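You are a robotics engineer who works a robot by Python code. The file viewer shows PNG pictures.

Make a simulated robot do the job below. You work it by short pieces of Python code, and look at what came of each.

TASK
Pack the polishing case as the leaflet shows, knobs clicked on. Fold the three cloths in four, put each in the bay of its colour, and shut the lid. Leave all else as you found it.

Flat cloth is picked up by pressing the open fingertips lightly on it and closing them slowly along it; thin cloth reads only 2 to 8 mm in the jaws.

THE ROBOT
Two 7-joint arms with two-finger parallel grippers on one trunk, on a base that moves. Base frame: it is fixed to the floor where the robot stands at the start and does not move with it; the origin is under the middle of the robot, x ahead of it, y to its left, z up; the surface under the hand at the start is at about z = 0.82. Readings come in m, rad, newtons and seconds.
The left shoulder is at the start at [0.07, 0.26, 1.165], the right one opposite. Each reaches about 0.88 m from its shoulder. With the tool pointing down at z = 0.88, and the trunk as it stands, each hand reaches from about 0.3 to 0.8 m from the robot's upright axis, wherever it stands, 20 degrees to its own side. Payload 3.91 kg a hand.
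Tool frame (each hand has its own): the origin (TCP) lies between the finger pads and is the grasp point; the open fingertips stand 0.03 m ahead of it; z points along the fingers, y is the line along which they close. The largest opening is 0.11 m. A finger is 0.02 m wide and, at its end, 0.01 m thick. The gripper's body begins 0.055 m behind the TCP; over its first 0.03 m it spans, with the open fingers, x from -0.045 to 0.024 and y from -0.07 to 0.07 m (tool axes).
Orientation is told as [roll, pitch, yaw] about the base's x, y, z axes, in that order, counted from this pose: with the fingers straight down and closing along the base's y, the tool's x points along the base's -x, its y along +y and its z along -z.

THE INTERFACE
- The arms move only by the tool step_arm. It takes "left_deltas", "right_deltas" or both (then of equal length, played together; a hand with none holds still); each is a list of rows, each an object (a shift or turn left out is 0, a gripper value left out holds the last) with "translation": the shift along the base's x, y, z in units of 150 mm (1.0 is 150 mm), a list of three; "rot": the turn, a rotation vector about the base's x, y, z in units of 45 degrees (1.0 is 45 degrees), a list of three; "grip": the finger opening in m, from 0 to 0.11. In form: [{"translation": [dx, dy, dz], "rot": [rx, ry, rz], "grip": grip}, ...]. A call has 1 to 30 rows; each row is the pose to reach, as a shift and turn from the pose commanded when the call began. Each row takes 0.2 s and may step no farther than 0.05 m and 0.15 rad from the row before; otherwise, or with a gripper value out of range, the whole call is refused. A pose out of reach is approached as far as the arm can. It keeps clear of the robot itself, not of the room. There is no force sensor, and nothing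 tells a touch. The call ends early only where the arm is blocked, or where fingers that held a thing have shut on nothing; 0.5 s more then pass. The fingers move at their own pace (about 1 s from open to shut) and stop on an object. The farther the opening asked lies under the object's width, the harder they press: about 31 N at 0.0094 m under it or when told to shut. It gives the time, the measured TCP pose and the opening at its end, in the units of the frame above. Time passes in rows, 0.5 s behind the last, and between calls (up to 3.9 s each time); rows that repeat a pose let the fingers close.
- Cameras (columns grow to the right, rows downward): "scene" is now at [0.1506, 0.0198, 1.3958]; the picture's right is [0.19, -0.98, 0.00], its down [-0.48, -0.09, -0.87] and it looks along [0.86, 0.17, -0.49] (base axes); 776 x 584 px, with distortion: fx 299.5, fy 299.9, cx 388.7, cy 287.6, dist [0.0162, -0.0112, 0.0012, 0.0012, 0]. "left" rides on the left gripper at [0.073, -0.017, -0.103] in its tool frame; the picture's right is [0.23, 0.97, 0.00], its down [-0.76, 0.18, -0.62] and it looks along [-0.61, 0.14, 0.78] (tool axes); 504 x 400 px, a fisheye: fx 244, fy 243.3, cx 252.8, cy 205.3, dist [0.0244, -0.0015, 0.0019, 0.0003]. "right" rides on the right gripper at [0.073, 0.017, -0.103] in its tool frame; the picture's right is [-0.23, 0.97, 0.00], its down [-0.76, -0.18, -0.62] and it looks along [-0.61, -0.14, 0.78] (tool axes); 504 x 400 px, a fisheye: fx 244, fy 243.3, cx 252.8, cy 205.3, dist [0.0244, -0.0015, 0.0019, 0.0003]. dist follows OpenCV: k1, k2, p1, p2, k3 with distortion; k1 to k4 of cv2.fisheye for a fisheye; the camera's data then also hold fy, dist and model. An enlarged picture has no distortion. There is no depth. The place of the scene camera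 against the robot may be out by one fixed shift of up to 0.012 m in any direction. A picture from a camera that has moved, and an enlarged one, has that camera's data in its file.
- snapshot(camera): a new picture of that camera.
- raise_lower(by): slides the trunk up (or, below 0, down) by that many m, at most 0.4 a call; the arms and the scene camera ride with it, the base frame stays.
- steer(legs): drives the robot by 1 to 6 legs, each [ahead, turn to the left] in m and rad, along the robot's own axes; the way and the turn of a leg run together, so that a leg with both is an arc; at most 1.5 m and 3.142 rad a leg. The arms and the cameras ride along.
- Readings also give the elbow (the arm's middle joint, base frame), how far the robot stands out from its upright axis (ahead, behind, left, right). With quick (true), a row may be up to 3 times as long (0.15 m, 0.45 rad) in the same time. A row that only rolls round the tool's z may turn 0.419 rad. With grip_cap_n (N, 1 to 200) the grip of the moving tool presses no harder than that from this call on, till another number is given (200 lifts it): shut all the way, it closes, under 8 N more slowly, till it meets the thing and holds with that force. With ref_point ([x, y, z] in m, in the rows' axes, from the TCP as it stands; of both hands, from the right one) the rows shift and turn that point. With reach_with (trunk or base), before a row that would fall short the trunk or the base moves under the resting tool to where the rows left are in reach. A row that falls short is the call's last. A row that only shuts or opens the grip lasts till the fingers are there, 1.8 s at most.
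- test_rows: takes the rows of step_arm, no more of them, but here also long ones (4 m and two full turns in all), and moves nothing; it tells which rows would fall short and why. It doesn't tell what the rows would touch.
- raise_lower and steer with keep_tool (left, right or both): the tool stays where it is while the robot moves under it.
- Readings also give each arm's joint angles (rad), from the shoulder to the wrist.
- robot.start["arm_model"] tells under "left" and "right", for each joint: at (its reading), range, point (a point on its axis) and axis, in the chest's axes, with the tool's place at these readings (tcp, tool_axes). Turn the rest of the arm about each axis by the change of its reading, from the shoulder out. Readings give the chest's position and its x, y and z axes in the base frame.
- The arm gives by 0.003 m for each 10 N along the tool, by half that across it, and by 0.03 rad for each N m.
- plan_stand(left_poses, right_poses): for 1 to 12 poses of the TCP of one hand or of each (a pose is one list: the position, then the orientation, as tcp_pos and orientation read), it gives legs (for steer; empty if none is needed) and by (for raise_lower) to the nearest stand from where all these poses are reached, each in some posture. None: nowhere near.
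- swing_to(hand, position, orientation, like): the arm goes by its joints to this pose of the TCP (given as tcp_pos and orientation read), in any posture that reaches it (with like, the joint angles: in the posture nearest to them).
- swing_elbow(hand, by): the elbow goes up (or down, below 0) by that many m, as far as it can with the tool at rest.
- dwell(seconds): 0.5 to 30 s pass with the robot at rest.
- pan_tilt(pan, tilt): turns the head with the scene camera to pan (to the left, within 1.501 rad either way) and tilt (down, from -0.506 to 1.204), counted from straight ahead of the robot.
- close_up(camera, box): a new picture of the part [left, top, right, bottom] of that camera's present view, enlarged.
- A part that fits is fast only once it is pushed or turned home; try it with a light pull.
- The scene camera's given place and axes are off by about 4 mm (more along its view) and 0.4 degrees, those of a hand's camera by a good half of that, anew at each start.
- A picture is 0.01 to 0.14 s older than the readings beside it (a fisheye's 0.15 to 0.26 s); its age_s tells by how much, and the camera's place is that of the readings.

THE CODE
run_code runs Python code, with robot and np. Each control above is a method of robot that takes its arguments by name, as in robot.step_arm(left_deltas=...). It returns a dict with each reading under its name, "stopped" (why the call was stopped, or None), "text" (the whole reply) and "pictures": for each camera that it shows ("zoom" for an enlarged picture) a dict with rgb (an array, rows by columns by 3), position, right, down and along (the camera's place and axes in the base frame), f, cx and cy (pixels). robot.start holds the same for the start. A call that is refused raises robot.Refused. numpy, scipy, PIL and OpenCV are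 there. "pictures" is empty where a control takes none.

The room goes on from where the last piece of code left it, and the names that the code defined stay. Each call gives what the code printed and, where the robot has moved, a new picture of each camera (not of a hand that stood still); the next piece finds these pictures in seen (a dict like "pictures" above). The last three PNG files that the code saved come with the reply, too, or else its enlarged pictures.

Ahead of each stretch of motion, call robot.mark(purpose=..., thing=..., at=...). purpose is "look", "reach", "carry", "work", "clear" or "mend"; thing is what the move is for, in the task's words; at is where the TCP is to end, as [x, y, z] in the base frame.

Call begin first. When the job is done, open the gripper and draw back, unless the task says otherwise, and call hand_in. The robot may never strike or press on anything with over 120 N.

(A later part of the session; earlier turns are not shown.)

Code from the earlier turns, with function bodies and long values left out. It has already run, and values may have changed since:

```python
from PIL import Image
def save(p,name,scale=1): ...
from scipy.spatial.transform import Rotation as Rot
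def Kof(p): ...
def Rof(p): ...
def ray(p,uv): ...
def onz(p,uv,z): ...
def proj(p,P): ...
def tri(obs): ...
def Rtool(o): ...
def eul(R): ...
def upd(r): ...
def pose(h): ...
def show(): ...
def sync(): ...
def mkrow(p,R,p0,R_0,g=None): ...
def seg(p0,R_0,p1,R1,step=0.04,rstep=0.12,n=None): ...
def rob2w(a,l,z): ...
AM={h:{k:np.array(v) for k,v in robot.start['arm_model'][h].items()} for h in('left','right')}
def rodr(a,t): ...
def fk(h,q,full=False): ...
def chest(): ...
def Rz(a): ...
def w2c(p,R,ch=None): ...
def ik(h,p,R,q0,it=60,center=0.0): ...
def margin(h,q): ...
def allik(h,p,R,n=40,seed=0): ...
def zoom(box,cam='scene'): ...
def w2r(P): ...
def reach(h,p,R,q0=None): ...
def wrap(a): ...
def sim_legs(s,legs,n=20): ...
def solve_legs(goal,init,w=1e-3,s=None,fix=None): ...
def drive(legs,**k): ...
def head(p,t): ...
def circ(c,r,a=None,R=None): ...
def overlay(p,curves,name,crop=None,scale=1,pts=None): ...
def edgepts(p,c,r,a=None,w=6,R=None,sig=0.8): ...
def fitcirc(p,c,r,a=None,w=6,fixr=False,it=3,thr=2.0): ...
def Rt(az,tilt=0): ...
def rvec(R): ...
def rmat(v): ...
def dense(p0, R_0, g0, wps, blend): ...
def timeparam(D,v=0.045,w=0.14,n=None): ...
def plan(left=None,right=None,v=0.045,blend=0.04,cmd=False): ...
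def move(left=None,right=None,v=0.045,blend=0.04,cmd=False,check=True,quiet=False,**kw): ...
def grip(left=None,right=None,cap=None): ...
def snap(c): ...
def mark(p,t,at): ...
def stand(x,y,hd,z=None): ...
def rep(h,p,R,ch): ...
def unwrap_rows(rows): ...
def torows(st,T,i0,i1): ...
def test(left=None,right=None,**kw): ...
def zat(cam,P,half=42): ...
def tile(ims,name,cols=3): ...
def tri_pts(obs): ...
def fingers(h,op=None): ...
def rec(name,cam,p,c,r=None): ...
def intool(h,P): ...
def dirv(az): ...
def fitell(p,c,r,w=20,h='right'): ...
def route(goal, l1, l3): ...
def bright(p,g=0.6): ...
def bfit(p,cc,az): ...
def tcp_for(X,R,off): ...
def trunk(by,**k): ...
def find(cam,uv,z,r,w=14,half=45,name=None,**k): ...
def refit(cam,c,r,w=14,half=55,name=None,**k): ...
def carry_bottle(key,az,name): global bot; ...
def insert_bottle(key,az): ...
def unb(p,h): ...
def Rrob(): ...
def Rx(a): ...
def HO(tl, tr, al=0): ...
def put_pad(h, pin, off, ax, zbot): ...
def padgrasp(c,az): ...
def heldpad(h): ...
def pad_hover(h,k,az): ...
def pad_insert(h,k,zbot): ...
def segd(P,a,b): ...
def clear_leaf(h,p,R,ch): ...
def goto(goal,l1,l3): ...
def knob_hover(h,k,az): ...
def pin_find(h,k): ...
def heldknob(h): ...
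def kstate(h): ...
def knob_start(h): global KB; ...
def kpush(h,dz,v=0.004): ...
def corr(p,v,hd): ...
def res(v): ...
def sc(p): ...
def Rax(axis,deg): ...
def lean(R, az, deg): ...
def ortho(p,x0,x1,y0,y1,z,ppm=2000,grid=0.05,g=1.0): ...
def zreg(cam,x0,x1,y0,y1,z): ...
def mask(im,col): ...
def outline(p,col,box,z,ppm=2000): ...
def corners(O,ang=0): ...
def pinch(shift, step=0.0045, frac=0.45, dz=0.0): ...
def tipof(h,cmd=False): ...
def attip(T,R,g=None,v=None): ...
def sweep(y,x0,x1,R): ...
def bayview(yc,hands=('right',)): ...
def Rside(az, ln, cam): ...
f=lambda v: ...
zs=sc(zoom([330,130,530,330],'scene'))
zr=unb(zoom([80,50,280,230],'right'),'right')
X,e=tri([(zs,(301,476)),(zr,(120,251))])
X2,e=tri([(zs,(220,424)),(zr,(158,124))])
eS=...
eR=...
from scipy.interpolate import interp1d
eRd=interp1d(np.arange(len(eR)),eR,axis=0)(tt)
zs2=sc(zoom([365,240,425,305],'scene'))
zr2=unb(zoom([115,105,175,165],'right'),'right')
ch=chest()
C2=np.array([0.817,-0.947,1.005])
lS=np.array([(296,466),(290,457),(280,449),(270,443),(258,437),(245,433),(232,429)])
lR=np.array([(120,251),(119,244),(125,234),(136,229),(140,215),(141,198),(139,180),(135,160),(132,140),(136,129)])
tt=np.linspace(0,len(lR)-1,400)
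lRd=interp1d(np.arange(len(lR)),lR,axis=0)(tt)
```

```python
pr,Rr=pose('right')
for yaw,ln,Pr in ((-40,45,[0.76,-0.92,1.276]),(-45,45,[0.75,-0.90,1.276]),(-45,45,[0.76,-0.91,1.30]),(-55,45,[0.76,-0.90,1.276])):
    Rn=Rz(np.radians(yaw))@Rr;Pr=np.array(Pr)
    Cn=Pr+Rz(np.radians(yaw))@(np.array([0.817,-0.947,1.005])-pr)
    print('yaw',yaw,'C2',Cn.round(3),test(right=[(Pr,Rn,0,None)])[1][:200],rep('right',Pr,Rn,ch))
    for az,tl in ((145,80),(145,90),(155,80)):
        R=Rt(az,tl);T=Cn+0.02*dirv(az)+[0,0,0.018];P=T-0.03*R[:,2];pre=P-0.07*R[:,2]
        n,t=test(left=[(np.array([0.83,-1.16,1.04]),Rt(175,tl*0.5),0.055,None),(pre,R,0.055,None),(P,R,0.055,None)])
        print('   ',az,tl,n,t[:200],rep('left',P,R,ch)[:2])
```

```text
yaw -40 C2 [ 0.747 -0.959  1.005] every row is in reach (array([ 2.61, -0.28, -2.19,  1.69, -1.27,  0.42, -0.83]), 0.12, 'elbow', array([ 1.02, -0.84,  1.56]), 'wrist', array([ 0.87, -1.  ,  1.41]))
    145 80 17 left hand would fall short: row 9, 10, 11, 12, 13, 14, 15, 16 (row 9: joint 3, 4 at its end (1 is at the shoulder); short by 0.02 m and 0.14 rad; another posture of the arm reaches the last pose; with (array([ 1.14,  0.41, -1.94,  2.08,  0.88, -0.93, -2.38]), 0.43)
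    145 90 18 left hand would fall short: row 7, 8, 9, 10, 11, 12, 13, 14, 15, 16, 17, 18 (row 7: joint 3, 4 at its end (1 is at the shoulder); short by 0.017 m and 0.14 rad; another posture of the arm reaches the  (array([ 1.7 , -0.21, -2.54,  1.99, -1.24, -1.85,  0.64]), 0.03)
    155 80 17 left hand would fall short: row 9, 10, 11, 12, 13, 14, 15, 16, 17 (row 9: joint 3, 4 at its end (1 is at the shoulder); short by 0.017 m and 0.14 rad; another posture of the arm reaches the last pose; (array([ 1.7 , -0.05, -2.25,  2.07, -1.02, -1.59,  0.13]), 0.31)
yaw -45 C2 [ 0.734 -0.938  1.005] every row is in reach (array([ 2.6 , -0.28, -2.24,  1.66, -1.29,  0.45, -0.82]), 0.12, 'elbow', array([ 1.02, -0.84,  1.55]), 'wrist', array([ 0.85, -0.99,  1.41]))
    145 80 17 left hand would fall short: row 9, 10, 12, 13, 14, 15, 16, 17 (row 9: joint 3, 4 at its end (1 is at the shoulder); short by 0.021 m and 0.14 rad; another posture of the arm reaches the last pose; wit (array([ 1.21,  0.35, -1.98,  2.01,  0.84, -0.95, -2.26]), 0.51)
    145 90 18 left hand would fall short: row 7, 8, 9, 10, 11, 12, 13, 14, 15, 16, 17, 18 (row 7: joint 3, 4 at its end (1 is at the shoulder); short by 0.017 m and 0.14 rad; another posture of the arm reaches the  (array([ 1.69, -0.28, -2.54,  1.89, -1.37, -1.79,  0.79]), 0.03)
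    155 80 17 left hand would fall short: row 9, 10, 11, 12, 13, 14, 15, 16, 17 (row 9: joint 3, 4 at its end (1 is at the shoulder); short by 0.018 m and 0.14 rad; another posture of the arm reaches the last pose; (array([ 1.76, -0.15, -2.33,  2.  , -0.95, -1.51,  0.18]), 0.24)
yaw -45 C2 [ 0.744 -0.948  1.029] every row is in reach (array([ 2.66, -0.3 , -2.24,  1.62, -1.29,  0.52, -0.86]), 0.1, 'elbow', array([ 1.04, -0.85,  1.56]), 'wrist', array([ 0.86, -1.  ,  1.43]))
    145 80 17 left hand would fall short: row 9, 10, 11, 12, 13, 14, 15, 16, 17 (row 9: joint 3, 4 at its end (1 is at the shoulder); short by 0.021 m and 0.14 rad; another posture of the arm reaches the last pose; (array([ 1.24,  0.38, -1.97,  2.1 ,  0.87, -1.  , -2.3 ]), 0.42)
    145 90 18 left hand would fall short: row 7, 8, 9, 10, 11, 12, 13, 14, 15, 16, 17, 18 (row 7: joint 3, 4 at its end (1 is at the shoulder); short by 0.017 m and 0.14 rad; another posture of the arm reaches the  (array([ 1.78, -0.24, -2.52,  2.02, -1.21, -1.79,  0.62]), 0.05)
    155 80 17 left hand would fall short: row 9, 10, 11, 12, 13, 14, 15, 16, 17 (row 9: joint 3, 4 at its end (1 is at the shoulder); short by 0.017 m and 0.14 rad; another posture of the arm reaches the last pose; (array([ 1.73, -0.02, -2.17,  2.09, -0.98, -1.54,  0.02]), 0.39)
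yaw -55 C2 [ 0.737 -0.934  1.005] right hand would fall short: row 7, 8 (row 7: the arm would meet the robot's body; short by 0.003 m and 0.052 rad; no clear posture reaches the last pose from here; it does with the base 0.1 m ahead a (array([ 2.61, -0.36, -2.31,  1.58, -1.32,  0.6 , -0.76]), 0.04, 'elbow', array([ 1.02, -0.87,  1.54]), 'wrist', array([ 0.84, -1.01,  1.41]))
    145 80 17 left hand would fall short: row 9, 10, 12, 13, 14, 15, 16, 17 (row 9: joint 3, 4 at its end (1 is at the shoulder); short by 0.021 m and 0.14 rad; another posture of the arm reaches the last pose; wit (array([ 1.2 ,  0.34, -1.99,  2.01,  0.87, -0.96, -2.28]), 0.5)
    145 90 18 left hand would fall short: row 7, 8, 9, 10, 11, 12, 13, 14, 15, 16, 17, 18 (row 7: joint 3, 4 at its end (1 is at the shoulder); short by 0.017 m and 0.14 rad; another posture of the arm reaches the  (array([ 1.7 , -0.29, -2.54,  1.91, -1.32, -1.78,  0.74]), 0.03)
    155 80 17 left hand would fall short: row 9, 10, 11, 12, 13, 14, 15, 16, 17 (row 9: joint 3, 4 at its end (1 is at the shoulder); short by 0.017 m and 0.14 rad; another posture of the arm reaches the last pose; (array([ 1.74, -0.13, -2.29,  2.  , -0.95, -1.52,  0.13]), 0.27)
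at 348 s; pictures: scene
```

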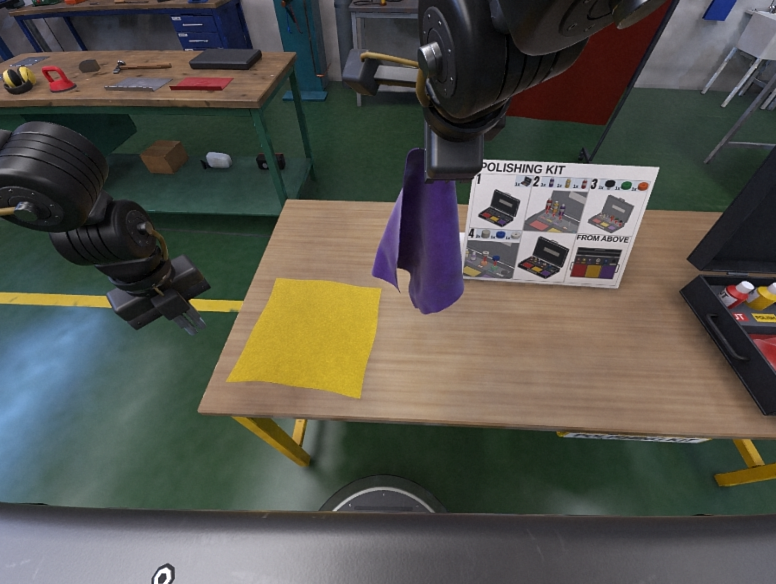

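```python
for yaw,ln,Pr in ((-42,45,[0.74,-0.915,1.276]),(-42,45,[0.72,-0.915,1.276])):
    Rn=Rz(np.radians(yaw))@Rr;Pr=np.array(Pr)
    Cn=Pr+Rz(np.radians(yaw))@(np.array([0.817,-0.947,1.005])-pr)
    print('yaw',yaw,'C2',Cn.round(3),test(right=[(Pr,Rn,0,None)])[1][:200],rep('right',Pr,Rn,ch))
    for az,tl in ((145,75),(145,85),(155,75),(155,85)):
      for via in ([0.76,-1.15,1.03],[0.78,-1.10,1.02]):
        R=Rt(az,tl);T=Cn+0.02*dirv(az)+[0,0,0.018];P=T-0.03*R[:,2];pre=P-0.06*R[:,2]
        n,t=test(left=[(np.array(via),Rt(165,tl*0.5),0.055,None),(pre,R,0.055,None),(P,R,0.055,None)])
        print('   ',az,tl,via,n,t[:170])
```

```text
yaw -42 C2 [ 0.726 -0.954  1.005] every row is in reach (array([ 2.58, -0.29, -2.23,  1.61, -1.28,  0.43, -0.88]), 0.11, 'elbow', array([ 1.01, -0.85,  1.55]), 'wrist', array([ 0.84, -1.  ,  1.41]))
    145 75 [0.76, -1.15, 1.03] 17 every row is in reach
    145 75 [0.78, -1.1, 1.02] 17 left hand would fall short: row 14 (row 14: the arm can't take that pose from this posture; short by 0.006 m and 0.035 rad; another posture of the arm reaches the last po
    145 85 [0.76, -1.15, 1.03] 18 every row is in reach
    145 85 [0.78, -1.1, 1.02] 18 left hand would fall short: row 13, 14, 15, 16, 17, 18 (row 13: the arm can't take that pose from this posture; short by 0.004 m and 0.035 rad; another posture of the arm
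    155 75 [0.76, -1.15, 1.03] 16 left hand would fall short: row 14, 15 (row 14: joint 3, 5 at its end (1 is at the shoulder); short by 0.033 m and 0.14 rad; another posture of the arm reaches the last p
    155 75 [0.78, -1.1, 1.02] 16 left hand would fall short: row 13, 14, 15 (row 13: the arm would meet the robot's body; short by 0.006 m and 0.035 rad; another posture of the arm reaches the last pose;
    155 85 [0.76, -1.15, 1.03] 17 left hand would fall short: row 13, 14, 15, 16, 17 (row 13: the arm can't take that pose from this posture; short by 0.018 m and 0.087 rad; another posture of the arm rea
    155 85 [0.78, -1.1, 1.02] 17 left hand would fall short: row 13, 14, 15, 16, 17 (row 13: joint 5 at its end (1 is at the shoulder); short by 0.018 m and 0.105 rad; another posture of the arm reaches 
yaw -42 C2 [ 0.706 -0.954  1.005] every row is in reach (array([ 2.54, -0.3 , -2.26,  1.53, -1.29,  0.42, -0.94]), 0.1, 'elbow', array([ 1.  , -0.85,  1.54]), 'wrist', array([ 0.82, -1.  ,  1.41]))
    145 75 [0.76, -1.15, 1.03] 17 every row is in reach
    145 75 [0.78, -1.1, 1.02] 17 every row is in reach
    145 85 [0.76, -1.15, 1.03] 18 every row is in reach
    145 85 [0.78, -1.1, 1.02] 18 left hand would fall short: row 13, 14, 15, 16 (row 13: the arm can't take that pose from this posture; short by 0.005 m and 0.035 rad; another posture of the arm reaches
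    155 75 [0.76, -1.15, 1.03] 16 left hand would fall short: row 16 (row 16: joint 3 at its end (1 is at the shoulder); short by 0.018 m and 0.0 rad; another posture of the arm reaches the last pose; wit
    155 75 [0.78, -1.1, 1.02] 16 left hand would fall short: row 14, 16 (row 14: joint 5 at its end (1 is at the shoulder); short by 0.017 m and 0.105 rad; another posture of the arm reaches the last pos
    155 85 [0.76, -1.15, 1.03] 17 every row is in reach
    155 85 [0.78, -1.1, 1.02] 17 left hand would fall short: row 13, 14, 15, 16, 17 (row 13: joint 5 at its end (1 is at the shoulder); short by 0.015 m and 0.087 rad; another posture of the arm reaches
at 348 s; pictures: scene
```

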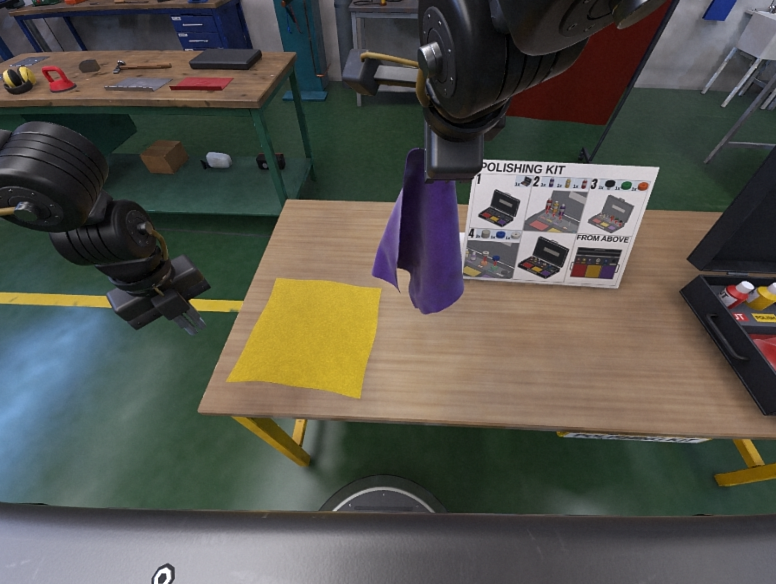

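```python
from scipy.spatial.transform import Slerp
def sl(R0,R1,t): return Slerp([0,1],Rot.from_matrix([R0,R1]))(t).as_matrix()
def inward(R,deg,toward):
    a=np.cross(R[:,2],toward);return Rax(a,deg)@R
yaw=-42;Pr=np.array([0.725,-0.915,1.276]);Rn=Rz(np.radians(yaw))@Rr
Cn=Pr+Rz(np.radians(yaw))@(np.array([0.817,-0.947,1.005])-pr)
def spread(Pl,Rl,Pr,Rn,PL,RL,PR,RR,n=4):
    Lw=[];Rw=[]
    d0=Pl-Pr;d1=PL-PR
    for t in np.arange(1,n+1)/n:
        c=(1-t)*(Pl+Pr)/2+t*(PL+PR)/2
        u=(1-t)*d0/np.linalg.norm(d0)+t*d1/np.linalg.norm(d1);u/=np.linalg.norm(u)
        d=u*((1-t)*np.linalg.norm(d0)+t*np.linalg.norm(d1))
        Lw.append((c+d/2,sl(Rl,RL,t),0,None));Rw.append((c-d/2,sl(Rn,RR,t),0,None))
    return Lw,Rw
for az,tl in ((146,80),(150,85)):
  R=Rt(az,tl);T=Cn+0.02*dirv(az)+[0,0,0.018];P=T-0.03*R[:,2];pre=P-0.06*R[:,2]
  Lpre=[(np.array([0.76,-1.15,1.03]),Rt(165,tl*0.5),0.055,None),(pre,R,0.055,None),(P,R,0.0,None)]
  print(test(left=Lpre,right=[(Pr,Rn,0,None)])[1][:200])
  for yc in (-0.97,-0.89,-0.81):
    RL=inward(Rside(180,30,'r'),8,[0,1,0]);RR=inward(Rside(180,30,'l'),5,[0,-1,0])
    PL=np.array([0.80,yc-0.128,1.19]);PR=np.array([0.80,yc+0.128,1.19])
    Lw,Rw=spread(P,R,Pr,Rn,PL,RL,PR,RR)
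    print(az,tl,yc,test(left=Lpre+Lw)[1][:250])
```

```text
every row is in reach
146 80 -0.97 every row is in reach
146 80 -0.89 every row is in reach
146 80 -0.81 left hand would fall short: row 25, 26, 27, 28 (row 25: the arm would meet the other arm; short by 0.015 m and 0.105 rad; the last pose is in reach with the trunk moved by -0.2 m; with reach_with the robot looks for a place from which the rows are in
left hand would fall short: row 13, 14, 15 (row 13: the arm can't take that pose from this posture; short by 0.006 m and 0.035 rad; another posture of the arm reaches the last pose; with reach_with th
150 85 -0.97 left hand would fall short: row 13, 14, 15, 16 (row 13: the arm can't take that pose from this posture; short by 0.006 m and 0.035 rad; another posture of the arm reaches the last pose; with reach_with the robot looks for a place from which the rows 
150 85 -0.89 left hand would fall short: row 13, 14, 15, 16 (row 13: the arm can't take that pose from this posture; short by 0.006 m and 0.035 rad; another posture of the arm reaches the last pose; with reach_with the robot looks for a place from which the rows 
150 85 -0.81 left hand would fall short: row 13, 14, 15, 16, 26, 27, 28, 29 (row 13: the arm can't take that pose from this posture; short by 0.006 m and 0.035 rad; the last pose is in reach with the trunk moved by -0.2 m; with reach_with the robot looks for a pl
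at 348 s; pictures: scene
```

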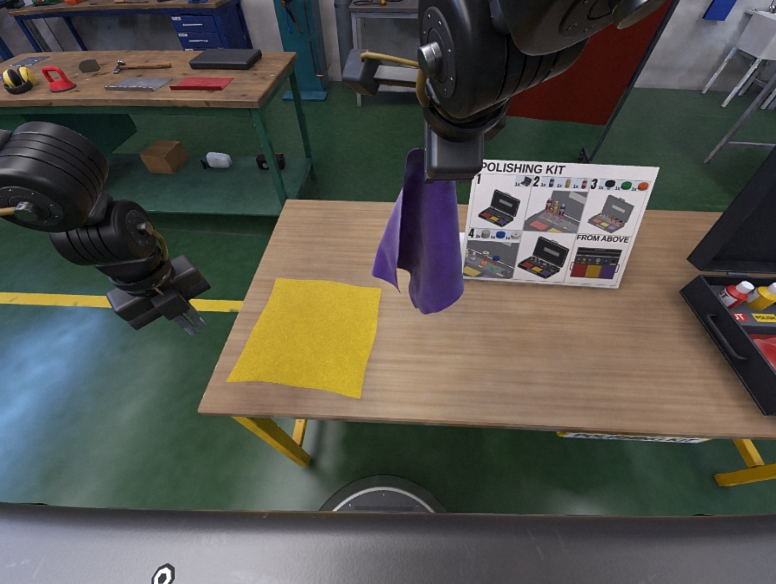

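```python
az,tl=146,80
RG=Rt(az,tl);T=Cn+0.02*dirv(az)+[0,0,0.018];P=T-0.03*RG[:,2];pre=P-0.07*RG[:,2]
mark('reach','purple cloth',pre)
move(left=[(np.array([0.76,-1.16,1.03]),Rt(165,tl*0.5),0.05,None),(pre,RG,0.05,None)],right=[(Pr,Rn,0,None)],v=0.04)
```

```text
left 16 rows; at [ 0.7761 -0.9979  1.0402] err mm [ 0.4 -0.3 -0.3] rot [ 0.    -0.     0.003] open 0.0504 q [0.752, 0.504, -1.429, 2.225, 0.632, -0.92, -2.639]
right 16 rows; at [ 0.725  -0.916   1.2766] err mm [ 0.  -1.   0.6] rot [ 0.005  0.003 -0.003] open 0.002 q [2.492, -0.269, -2.166, 1.517, -1.415, 0.361, -0.962]
at 352 s; pictures: scene, right, left
```

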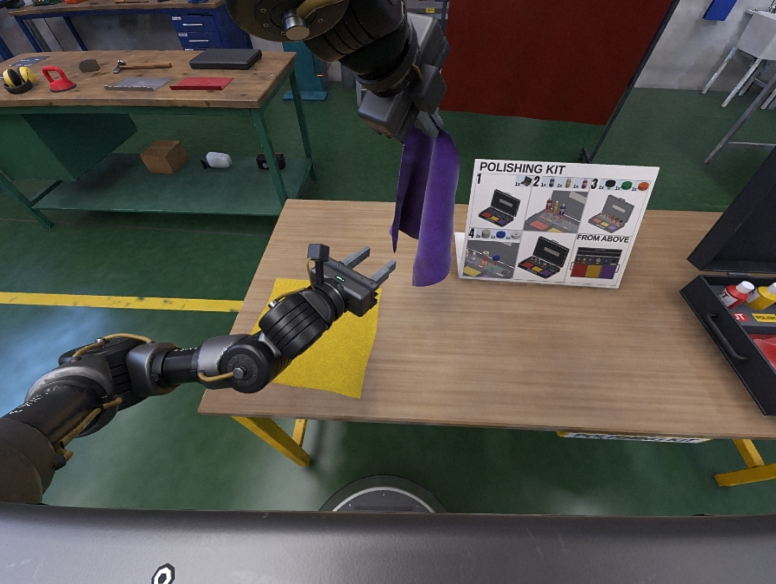

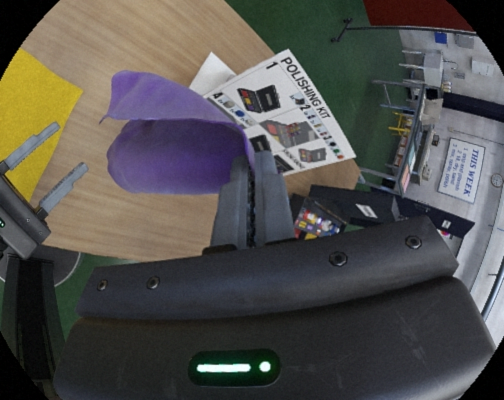

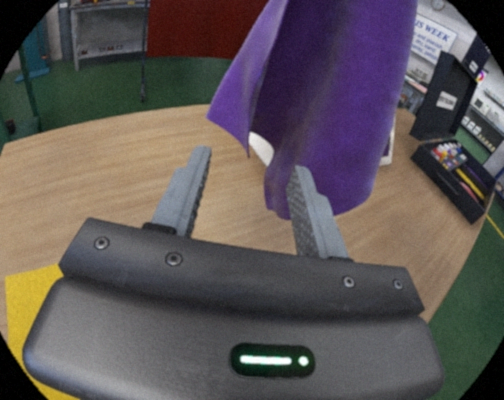

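```python
zs=sc(zoom([350,200,450,300],'scene'));zr=unb(zoom([50,60,190,200],'right'),'right');zl=unb(zoom([180,60,330,210],'left'),'left')
for n_,z_ in (('a',zs),('b',zr),('c',zl)): Image.fromarray(bright(z_,0.7)['rgb']).save(n_+'.png')
print([proj(z_,Cn) for z_ in (zs,zr,zl)])
```

```text
[array([357.222 , 307.9525]), array([260.0738, 281.5115]), array([221.5753, 345.4579])]
at 354 s; pictures: a.png, b.png, c.png
```

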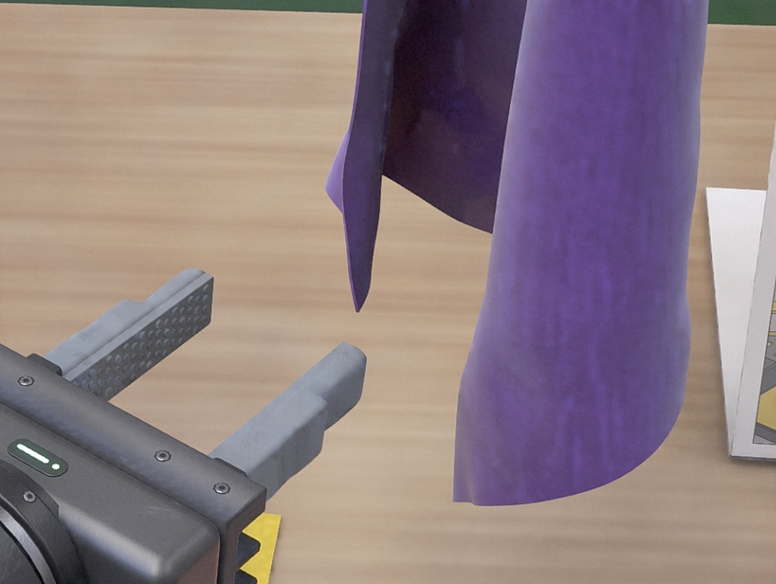

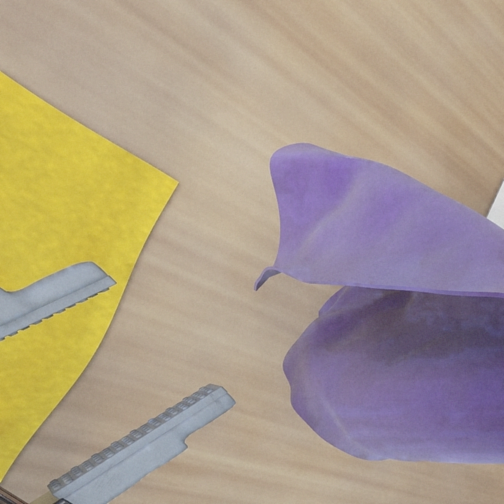

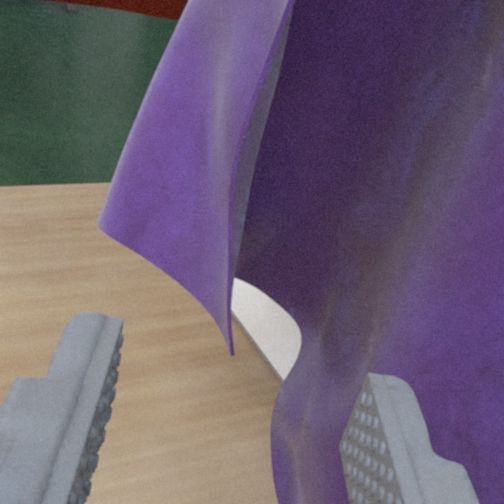

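```python
X,e=tri([(zs,(358,312)),(zr,(256,290)),(zl,(232,355))]);print(X,e)
print(tri([(zr,(256,290)),(zl,(232,355))]))
eS=np.array([(358,312),(351,285),(347,250),(344,210),(345,170),(351,130),(356,80),(362,20)])
eL=np.array([(232,355),(229,310),(229,260),(231,210),(238,160),(255,110),(275,50),(293,0)])
tt=np.linspace(0,len(eL)-1,600);eLd=interp1d(np.arange(len(eL)),eL,axis=0)(tt)
pl,Rl=pose('left')
for uv in eS[1:]:
    best=min(((tri([(zs,uv),(zl,w)]),w) for w in eLd),key=lambda a:a[0][1][0])
    print(uv,best[0][0].round(4),np.round(best[0][1],4),best[1].round(0),'tool',(Rl.T@(best[0][0]-pl)).round(4))
print('tip tool',Rl.T@(X-pl))
lR=np.array([(256,290),(262,274),(274,262),(279,235),(278,205),(271,175),(272,155),(282,146)]);tt=np.linspace(0,len(lR)-1,400);lRd=interp1d(np.arange(len(lR)),lR,axis=0)(tt)
for uv in [(222,330),(210,310),(190,290),(160,266),(130,248),(102,228)]:
    best=min(((tri([(zl,uv),(zr,w)]),w) for w in lRd),key=lambda a:a[0][1][0])
    print(uv,best[0][0].round(4),np.round(best[0][1],4),best[1].round(0),'tool',(Rl.T@(best[0][0]-pl)).round(4))
```

```text
[ 0.7157 -0.9539  1.0068] [0.001041608860328983, 0.0004877582377690185, 0.000911433206375866]
(array([ 0.7159, -0.9539,  1.0059]), [0.0003905537426922037, 0.0003905537426921773])
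[351 285] [ 0.7134 -0.9563  1.0191] [0. 0.] [229. 313.] tool [-0.0077 -0.0003  0.0777]
[347 250] [ 0.7104 -0.958   1.0329] [0. 0.] [229. 263.] tool [ 0.0062 -0.0034  0.0769]
[344 210] [ 0.7077 -0.9593  1.0488] [0. 0.] [232. 200.] tool [ 0.0221 -0.006   0.0756]
[345 170] [ 0.7078 -0.9593  1.0664] [0. 0.] [249. 127.] tool [ 0.0394 -0.0059  0.0725]
[351 130] [ 0.7088 -0.9577  1.084 ] [0. 0.] [277.  44.] tool [ 0.0567 -0.0041  0.0695]
[356  80] [ 0.7017 -0.9545  1.0937] [0.0042 0.0042] [293.   0.] tool [ 0.0676 -0.0053  0.0754]
[362  20] [ 0.6869 -0.9496  1.0968] [0.0124 0.0124] [293.   0.] tool [ 0.0733 -0.0095  0.0896]
tip tool [-0.0199  0.003   0.0793]
(222, 330) [ 0.7107 -0.9551  1.011 ] [0. 0.] [259. 281.] tool [-0.0151 -0.0008  0.082 ]
(210, 310) [ 0.6992 -0.9521  1.0091] [0. 0.] [273. 263.] tool [-0.0151 -0.0047  0.0935]
(190, 290) [ 0.6884 -0.9529  1.0088] [0. 0.] [277. 244.] tool [-0.0139 -0.0115  0.1019]
(160, 266) [ 0.6751 -0.9565  1.009 ] [0. 0.] [278. 216.] tool [-0.0121 -0.0218  0.1107]
(130, 248) [ 0.664  -0.9615  1.0089] [0. 0.] [274. 190.] tool [-0.0111 -0.0321  0.1171]
(102, 228) [ 0.6531 -0.9662  1.0098] [0. 0.] [272. 163.] tool [-0.0091 -0.0421  0.1233]
at 354 s; pictures: none, as the robot has not moved
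```

```python
Tg=pl+Rl@np.array([-0.001,-0.004,0.104])
for tl_ in (86,83,80):
    Rg=Rt(146,tl_);w=[attip(Tg,Rg,0.04,0.03)]
    t=test(left=w)[1];print(tl_,t[:120])
    if 'every row' in t: break
mark('reach','purple cloth',w[0][0])
move(left=w)
grip(left=0.0)
```

```text
86 every row is in reach
left 4 rows; at [ 0.7137 -0.9608  1.0236] err mm [-0.   0.3  0.4] rot [ 0.004 -0.002 -0.001] open 0.0404 q [0.792, 0.405, -1.419, 1.93, 0.555, -0.688, -2.498]
left opening 0.002 None
at 357 s; pictures: scene, left
```

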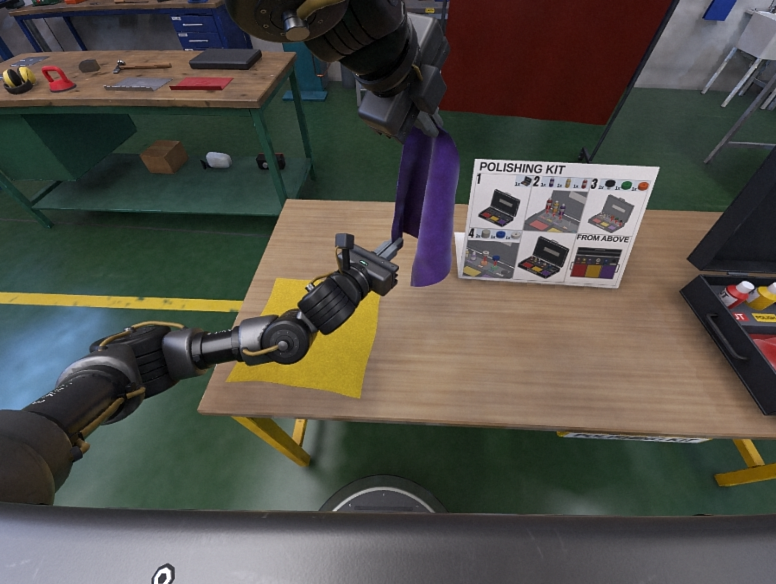

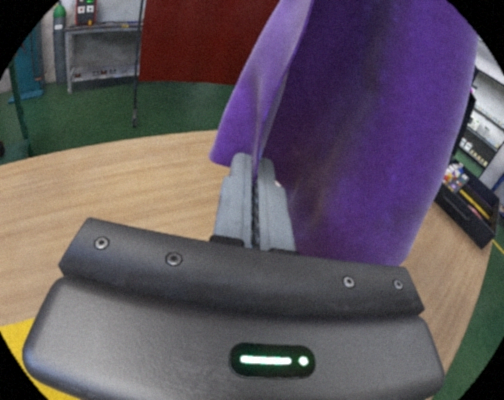

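```python
def two(B,A,s,z,ln,half,inL=6,inR=3,g=0.0,v=None):
    f=dirv(A);r=dirv(A-90);c=np.array([B[0],B[1],0])+s*f+[0,0,z]
    RL=inward(Rside(A,ln,'r'),inL,r);RR=inward(Rside(A,ln,'l'),inR,-r)
    return attip(c-half*r,RL,g,v),attip(c+half*r,RR,g,v)
def chain(B,A,pts,half,**k):
    W=[two(B,A,s,z,ln,half,**k) for s,z,ln in pts];return [w[0] for w in W],[w[1] for w in W]
pl,Rl=pose('left');pr,Rr=pose('right');print('dist',np.linalg.norm(tipof('left')-tipof('right')))
for A,B in ((180,(0.86,-0.81)),(170,(0.86,-0.815)),(162,(0.86,-0.82)),(162,(0.84,-0.81))):
    l0,r0=two(B,A,0.0,1.15,35,0.125)
    Lw,Rw=spread(pl,Rl,pr,Rr,l0[0],l0[1],r0[0],r0[1])
    print(A,B,'spread',test(left=Lw,right=Rw)[1][:300])
    L2,R2=chain(B,A,[(0.03,1.08,35),(0.15,0.945,35),(0.10,0.92,42),(0.06,0.885,47),(0.026,0.835,50)],0.13)
    print('   all',test(left=Lw+L2,right=Rw+R2)[1][:400])
```

```text
dist 0.23889165553781105
180 (0.86, -0.81) spread right hand would fall short: row 10, 11, 12 (row 10: joint 3, 4 at its end (1 is at the shoulder); short by 0.018 m and 0.052 rad; the last pose is in reach with the trunk moved by -0.1 m; with reach_with the robot looks for a place from which the rows are in reach)
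   all left hand would fall short: row 20, 21 (row 20: joint 2, 5 at its end (1 is at the shoulder); short by 0.02 m and 0.017 rad; another posture of the arm reaches the last pose; with reach_with the robot looks for a place from which the rows are in reach)
right hand would fall short: row 8, 9, 10, 11, 12, 20, 21 (row 8: joint 3, 4 at its end (1 is at the shoulder); short by 0.031 m and 0.087 rad; ano
170 (0.86, -0.815) spread right hand would fall short: row 10, 11, 12, 13 (row 10: joint 3, 4 at its end (1 is at the shoulder); short by 0.013 m and 0.017 rad; the last pose is in reach with the trunk moved by -0.15 m; with reach_with the robot looks for a place from which the rows are in reach)
   all right hand would fall short: row 8, 9, 10, 11, 12, 13, 14, 20, 21, 22 (row 8: joint 4 at its end (1 is at the shoulder); short by 0.031 m and 0.07 rad; another posture of the arm reaches the last pose; with reach_with the robot looks for a place from which the rows are in reach)
162 (0.86, -0.82) spread right hand would fall short: row 10, 11, 12, 13 (row 10: joint 4 at its end (1 is at the shoulder); short by 0.021 m and 0.035 rad; the last pose is in reach with the trunk moved by -0.15 m; with reach_with the robot looks for a place from which the rows are in reach)
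   all right hand would fall short: row 8, 9, 10, 11, 12, 13, 14, 15, 16, 17, 18, 19, 20, 21, 22 (row 8: joint 1, 3, 4 at its end (1 is at the shoulder); short by 0.033 m and 0.052 rad; another posture of the arm reaches the last pose; with reach_with the robot looks for a place from which the rows are in reach)
162 (0.84, -0.81) spread right hand would fall short: row 10, 11, 12, 13 (row 10: joint 3, 4 at its end (1 is at the shoulder); short by 0.004 m and 0.017 rad; the last pose is in reach with the trunk moved by -0.15 m; with reach_with the robot looks for a place from which the rows are in reach)
   all right hand would fall short: row 8, 9, 10, 11, 12, 13, 14, 20, 21, 22 (row 8: joint 3, 4 at its end (1 is at the shoulder); short by 0.023 m and 0.035 rad; another posture of the arm reaches the last pose; with reach_with the robot looks for a place from which the rows are in reach)
at 358 s; pictures: scene
```

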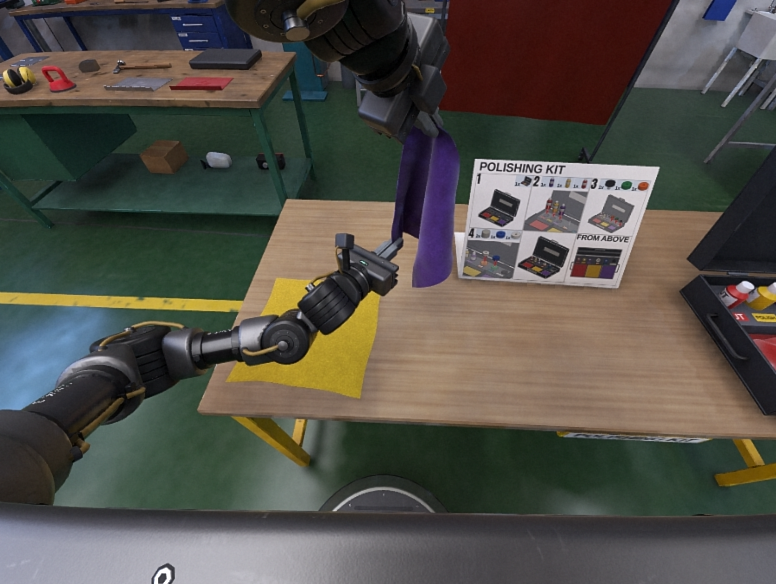

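```python
for A,B in ((178,(0.83,-0.81)),(170,(0.83,-0.815)),(170,(0.815,-0.81)),(165,(0.82,-0.81))):
  for l1,l2 in ((15,45),(25,45)):
    l0,r0=two(B,A,0.0,1.14,l1,0.125,inL=4,inR=0)
    Lw,Rw=spread(pl,Rl,pr,Rr,l0[0],l0[1],r0[0],r0[1])
    L2,R2=chain(B,A,[(0.03,1.08,l1),(0.15,0.945,30),(0.10,0.92,36),(0.06,0.885,41),(0.026,0.835,l2)],0.13,inL=4,inR=0)
    print(A,B,l1,l2,'spread',test(left=Lw,right=Rw)[1][:200])
    print('   all',test(left=Lw+L2,right=Rw+R2)[1][:400])
```

```text
178 (0.83, -0.81) 15 45 spread every row is in reach
   all every row is in reach
178 (0.83, -0.81) 25 45 spread every row is in reach
   all every row is in reach
170 (0.83, -0.815) 15 45 spread every row is in reach
   all right hand would fall short: row 22 (row 22: joint 3, 5 at its end (1 is at the shoulder); short by 0.013 m and 0.017 rad; another posture of the arm reaches the last pose; with reach_with the robot looks for a place from which the rows are in reach)
170 (0.83, -0.815) 25 45 spread every row is in reach
   all right hand would fall short: row 22 (row 22: joint 3, 5 at its end (1 is at the shoulder); short by 0.013 m and 0.017 rad; another posture of the arm reaches the last pose; with reach_with the robot looks for a place from which the rows are in reach)
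170 (0.815, -0.81) 15 45 spread every row is in reach
   all every row is in reach
170 (0.815, -0.81) 25 45 spread every row is in reach
   all every row is in reach
165 (0.82, -0.81) 15 45 spread every row is in reach
   all right hand would fall short: row 22, 23 (row 22: joint 3, 5 at its end (1 is at the shoulder); short by 0.011 m and 0.017 rad; another posture of the arm reaches the last pose; with reach_with the robot looks for a place from which the rows are in reach)
165 (0.82, -0.81) 25 45 spread every row is in reach
   all right hand would fall short: row 21, 22 (row 21: joint 3, 5 at its end (1 is at the shoulder); short by 0.01 m and 0.017 rad; another posture of the arm reaches the last pose; with reach_with the robot looks for a place from which the rows are in reach)
at 358 s; pictures: scene
```

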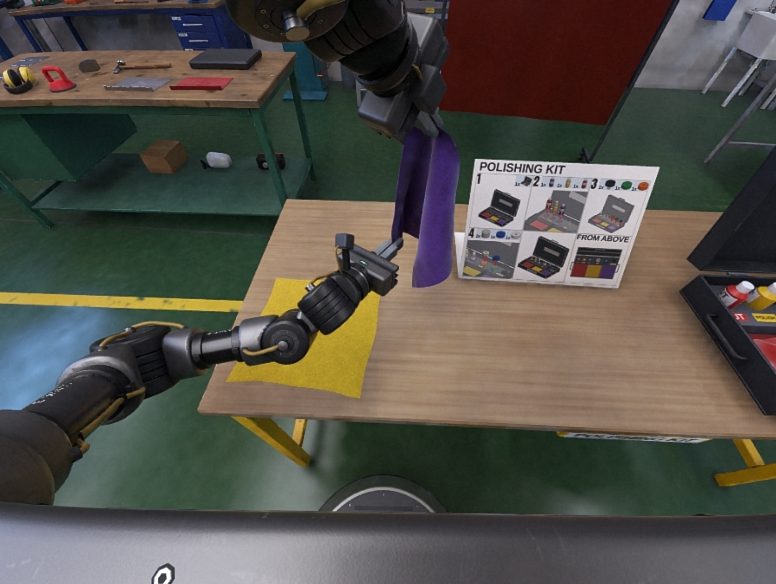

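```python
A=178;B=(0.835,-0.81)
l0,r0=two(B,A,0.0,1.14,20,0.126,inL=4,inR=0)
Lw,Rw=spread(pl,Rl,pr,Rr,l0[0],l0[1],r0[0],r0[1])
for i,dz in enumerate((0.02,0.03,0.02,0)):
    Lw[i]=(Lw[i][0]+[0,0,dz],)+Lw[i][1:];Rw[i]=(Rw[i][0]+[0,0,dz],)+Rw[i][1:]
st_,T_=plan(Lw,Rw,0.035);print([round(float(np.linalg.norm((a[0]+0.02*a[1][:,2])-(b[0]+0.02*b[1][:,2]))),3) for a,b in zip(T_['left'],T_['right'])])
mark('carry','purple cloth',l0[0])
move(left=Lw,right=Rw,v=0.035)
```

```text
[0.244, 0.243, 0.244, 0.244, 0.243, 0.243, 0.244, 0.243, 0.245, 0.246, 0.248, 0.25, 0.253]
left 13 rows; at [ 0.8414 -0.9382  1.1676] err mm [ 0.6  0.2 -0.5] rot [ 0.002 -0.001 -0.004] open 0.002 q [2.243, -0.04, -1.756, 1.944, -1.187, 0.195, -1.171]
right 13 rows; at [ 0.8504 -0.6841  1.1685] err mm [0.7 0.3 0.3] rot [-0.002 -0.009  0.   ] open 0.002 q [2.522, 0.738, -2.192, 2.396, -1.138, 0.169, -1.552]
at 361 s; pictures: scene, right, left
```

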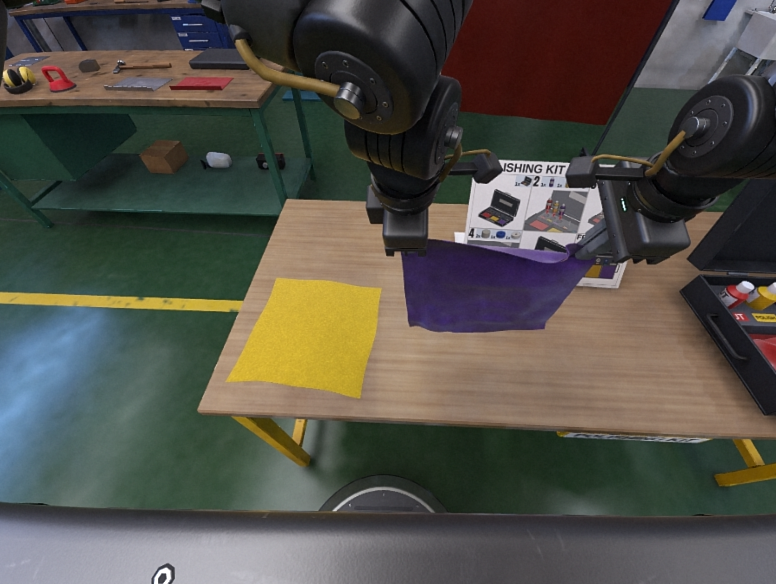

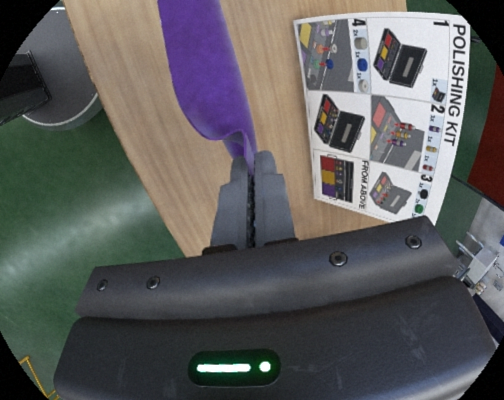

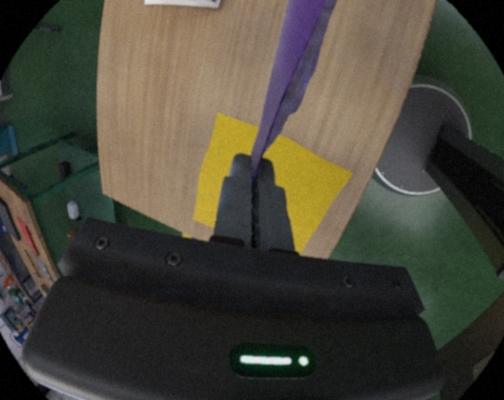

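```python
zs=sc(zoom([390,190,620,360],'scene'));zr=unb(zoom([130,0,340,210],'right'),'right');zl=unb(zoom([190,0,400,210],'left'),'left')
for n_,z_ in (('a',zs),('b',zr),('c',zl)): Image.fromarray(bright(z_,0.6)['rgb']).save(n_+'.png')
print(proj(zs,tipof('left')),proj(zs,tipof('right')))
```

```text
[ 62.9876 192.1993] [643.401 215.015]
at 363 s; pictures: a.png, b.png, c.png
```

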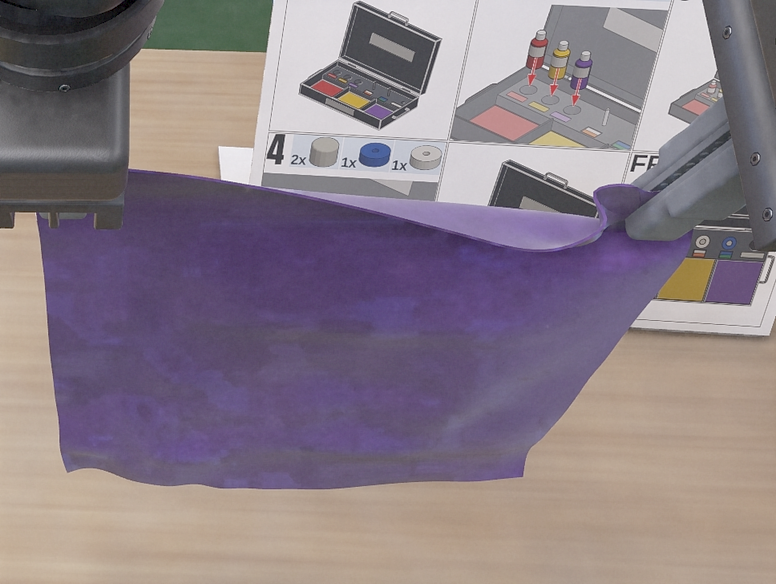

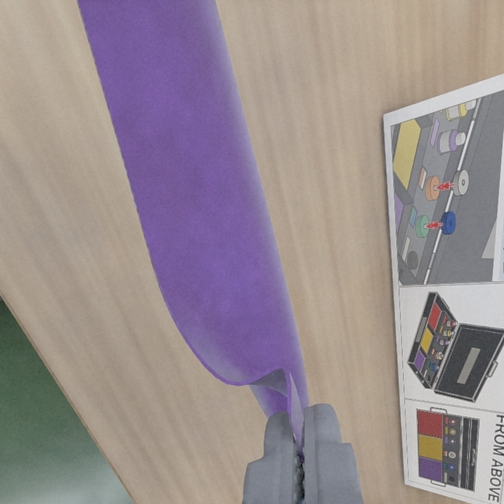

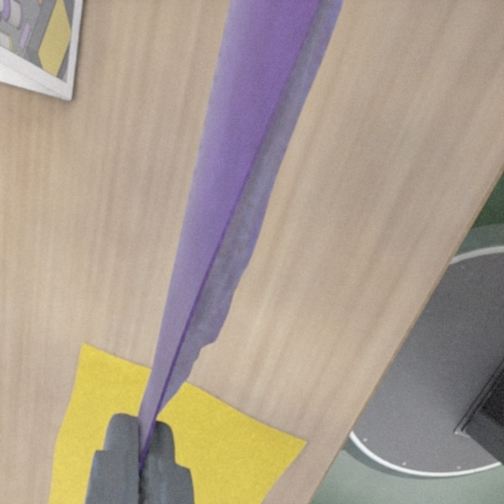

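```python
pr,Rr=pose('right');pl,Rl=pose('left')
eS=[(645,190),(630,186),(612,185),(598,190),(596,203),(606,222),(595,238),(575,246),(550,250),(480,240),(400,217)]
eR=np.array([(298,445),(293,420),(289,395),(287,372),(275,373),(250,383),(225,383),(205,370),(190,352),(172,318),(160,280),(130,190),(100,80),(80,0)])
tt=np.linspace(0,len(eR)-1,700);eRd=interp1d(np.arange(len(eR)),eR,axis=0)(tt)
for uv in eS:
    E=np.array([tri([(zs,uv),(zr,w)])[1][0] for w in eRd])
    idx=[i for i in range(len(E)) if E[i]<0.0012 and (i==0 or E[i]<=E[i-1]) and (i==len(E)-1 or E[i]<=E[i+1])]
    print(uv,[(eRd[i].round(0).tolist(),(Rr.T@(tri([(zs,uv),(zr,eRd[i])])[0]-pr)).round(4).tolist()) for i in idx], E.min().round(4))
# side edge on the right, in the hanging plane
def onplane(p,uv,P0,n):
    v=ray(p,uv)[0];o=np.array(p['position']);return o+v*((P0-o)@n)/(v@n)
for uv in [(692,236),(660,280),(610,345),(560,410),(527,452),(524,476),(300,488),(66,472),(55,380),(38,215)]:
    print(uv,onplane(zs,uv,tipof('right')+[-0.005,0,0],dirv(178)).round(3))
print(tipof('left'),tipof('right'))
```

```text
(645, 190) [([295.0, 432.0], [0.0131, -0.0006, 0.0067])] 0.0
(630, 186) [([292.0, 414.0], [0.02, 0.0001, 0.0051])] 0.0
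(612, 185) [([289.0, 391.0], [0.0268, 0.0007, 0.0061]), ([225.0, 383.0], [0.0401, -0.0104, -0.014])] 0.0
(598, 190) [([287.0, 375.0], [0.0297, 0.0009, 0.0111]), ([274.0, 373.0], [0.0328, -0.0019, 0.006]), ([201.0, 365.0], [0.0462, -0.0136, -0.0153])] 0.0
(596, 203) [([287.0, 376.0], [0.0257, -0.0003, 0.0203]), ([271.0, 374.0], [0.0299, -0.004, 0.0135]), ([203.0, 367.0], [0.0435, -0.0157, -0.0085])] 0.0
(606, 222) [([289.0, 392.0], [0.0151, -0.0029, 0.0325]), ([225.0, 383.0], [0.0325, -0.0163, 0.0061])] 0.0
(595, 238) [([288.0, 384.0], [0.0126, -0.0041, 0.0462]), ([255.0, 381.0], [0.0232, -0.0126, 0.0288]), ([217.0, 378.0], [0.0324, -0.02, 0.0139])] 0.0
(575, 246) [([190.0, 352.0], [0.0417, -0.0245, 0.0128])] 0.0
(550, 250) [([172.0, 317.0], [0.0515, -0.0261, 0.0142])] 0.0
(480, 240) [([129.0, 185.0], [0.0801, -0.0234, 0.0134])] 0.0
(400, 217) [] 0.0035
(692, 236) [ 0.836 -0.652  1.124]
(660, 280) [ 0.837 -0.651  1.094]
(610, 345) [ 0.837 -0.651  1.045]
(560, 410) [ 0.837 -0.651  0.987]
(527, 452) [ 0.837 -0.651  0.943]
(524, 476) [ 0.837 -0.642  0.917]
(300, 488) [ 0.832 -0.771  0.891]
(66, 472) [ 0.827 -0.919  0.897]
(55, 380) [ 0.827 -0.931  0.993]
(38, 215) [ 0.826 -0.946  1.12 ]
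[ 0.8313 -0.9356  1.1395] [ 0.8404 -0.6838  1.1402]
at 363 s; pictures: none, as the robot has not moved
```

```python
L2,R2=chain(B,A,[(0.008,1.09,20)],0.131,inL=4,inR=4)
L3,R3=chain(B,A,[(0.06,1.03,24),(0.150,0.945,30)],0.133,inL=4,inR=4)
mark('work','purple cloth',L3[-1][0])
move(left=L2+L3,right=R2+R3,v=0.028)
```

```text
left 10 rows; at [ 0.6958 -0.9379  0.9709] err mm [ 0.5  2.4 -0. ] rot [ 0.004 -0.003 -0.004] open 0.002 q [1.808, -0.127, -2.131, 1.531, -0.942, -0.267, -1.532]
right 10 rows; at [ 0.7054 -0.6705  0.9696] err mm [ 0.6 -0.2 -1.3] rot [-0.004  0.002  0.007] open 0.002 q [1.812, 0.782, -2.154, 1.939, -0.82, -0.422, -2.082]
at 366 s; pictures: scene, right, left
```

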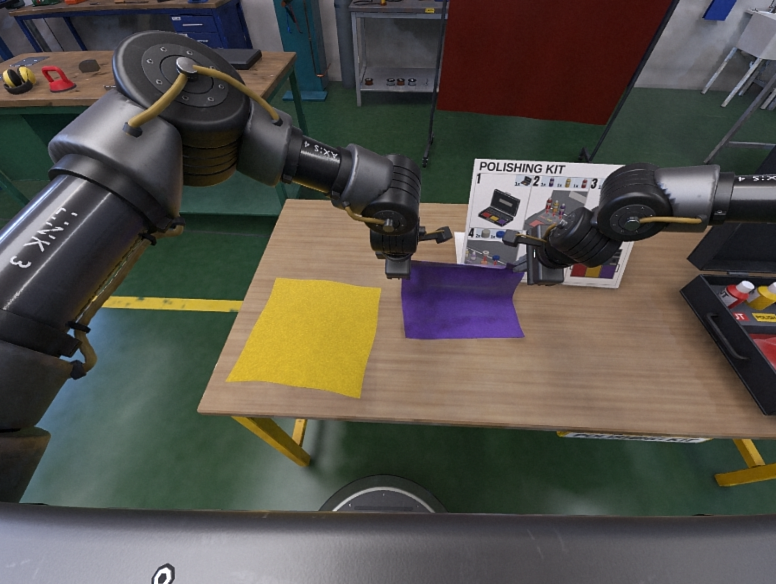

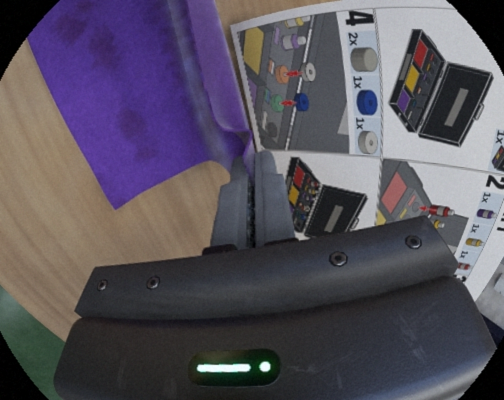

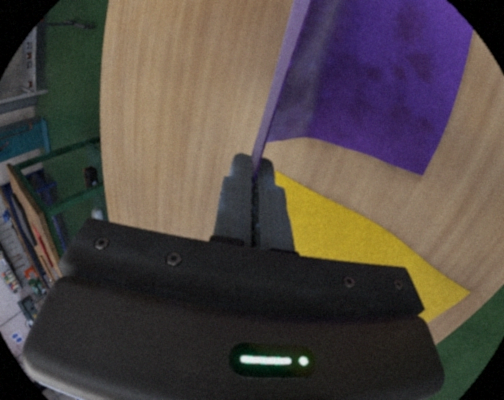

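```python
zs=sc(zoom([385,235,545,355],'scene'))
Image.fromarray(bright(zs,0.6)['rgb']).save('a.png')
Image.fromarray(ortho(zs,0.62,0.9,-1.0,-0.6,0.823,2500,grid=0.02,g=0.7)).save('b.png')
pR=unb(snap('right'),'right');pL=unb(snap('left'),'left')
print(onz(pR,(116,209),0.823),onz(pL,(423,175),0.823))
print(tipof('left'),tipof('right'))
```

```text
[ 0.8042 -0.6427  0.823 ] [ 0.81  -0.926  0.823]
[ 0.681  -0.9351  0.945 ] [ 0.6903 -0.6723  0.9437]
at 366 s; pictures: a.png, b.png
```

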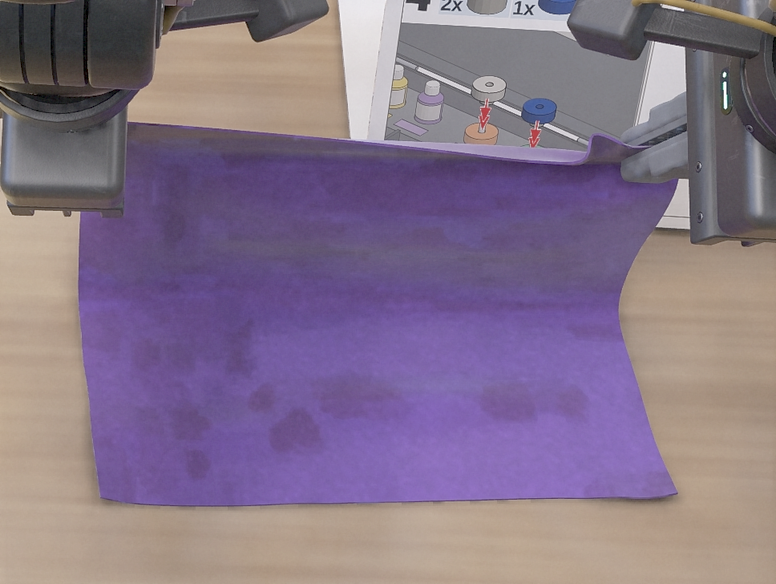

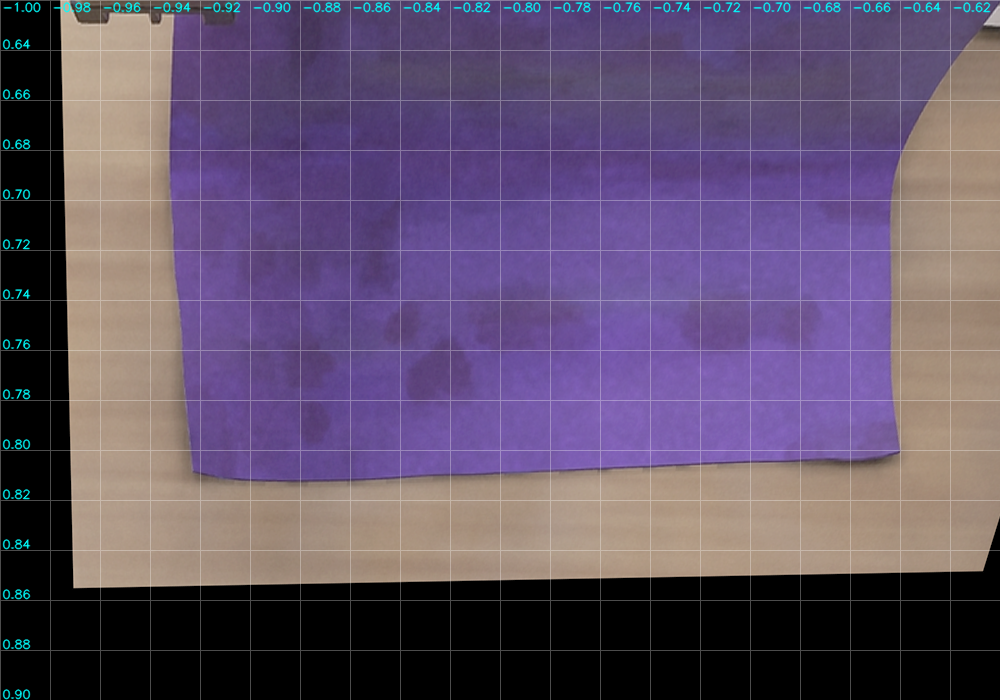

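```python
for uv in [(678,180),(660,218),(635,255),(80,220),(79,280)]:
    print(uv,[onplane(zs,uv,np.array([x,-0.8,0.9]),dirv(178)).round(3) for x in (0.675,0.685)])
z2=sc(zoom([495,245,545,295],'scene'));zl=unb(zoom([200,100,320,220],'left'),'left');zr=unb(zoom([190,100,310,220],'right'),'right')
Image.fromarray(bright(z2,0.6)['rgb']).save('a.png');tile([bright(zl,0.5)['rgb'],bright(zr,0.6)['rgb']],'b.png',2)
print(proj(z2,tipof('right')),proj(z2,pose('right')[0]))
```

```text
(678, 180) [array([ 0.681, -0.642,  0.918]), array([ 0.69 , -0.648,  0.929])]
(660, 218) [array([ 0.681, -0.641,  0.889]), array([ 0.69 , -0.647,  0.901])]
(635, 255) [array([ 0.68 , -0.643,  0.859]), array([ 0.69 , -0.65 ,  0.871])]
(80, 220) [array([ 0.67 , -0.933,  0.868]), array([ 0.68 , -0.933,  0.88 ])]
(79, 280) [array([ 0.67 , -0.931,  0.817]), array([ 0.68 , -0.932,  0.83 ])]
[348.5185 262.3991] [424.9821 228.1748]
at 366 s; pictures: a.png, b.png
```

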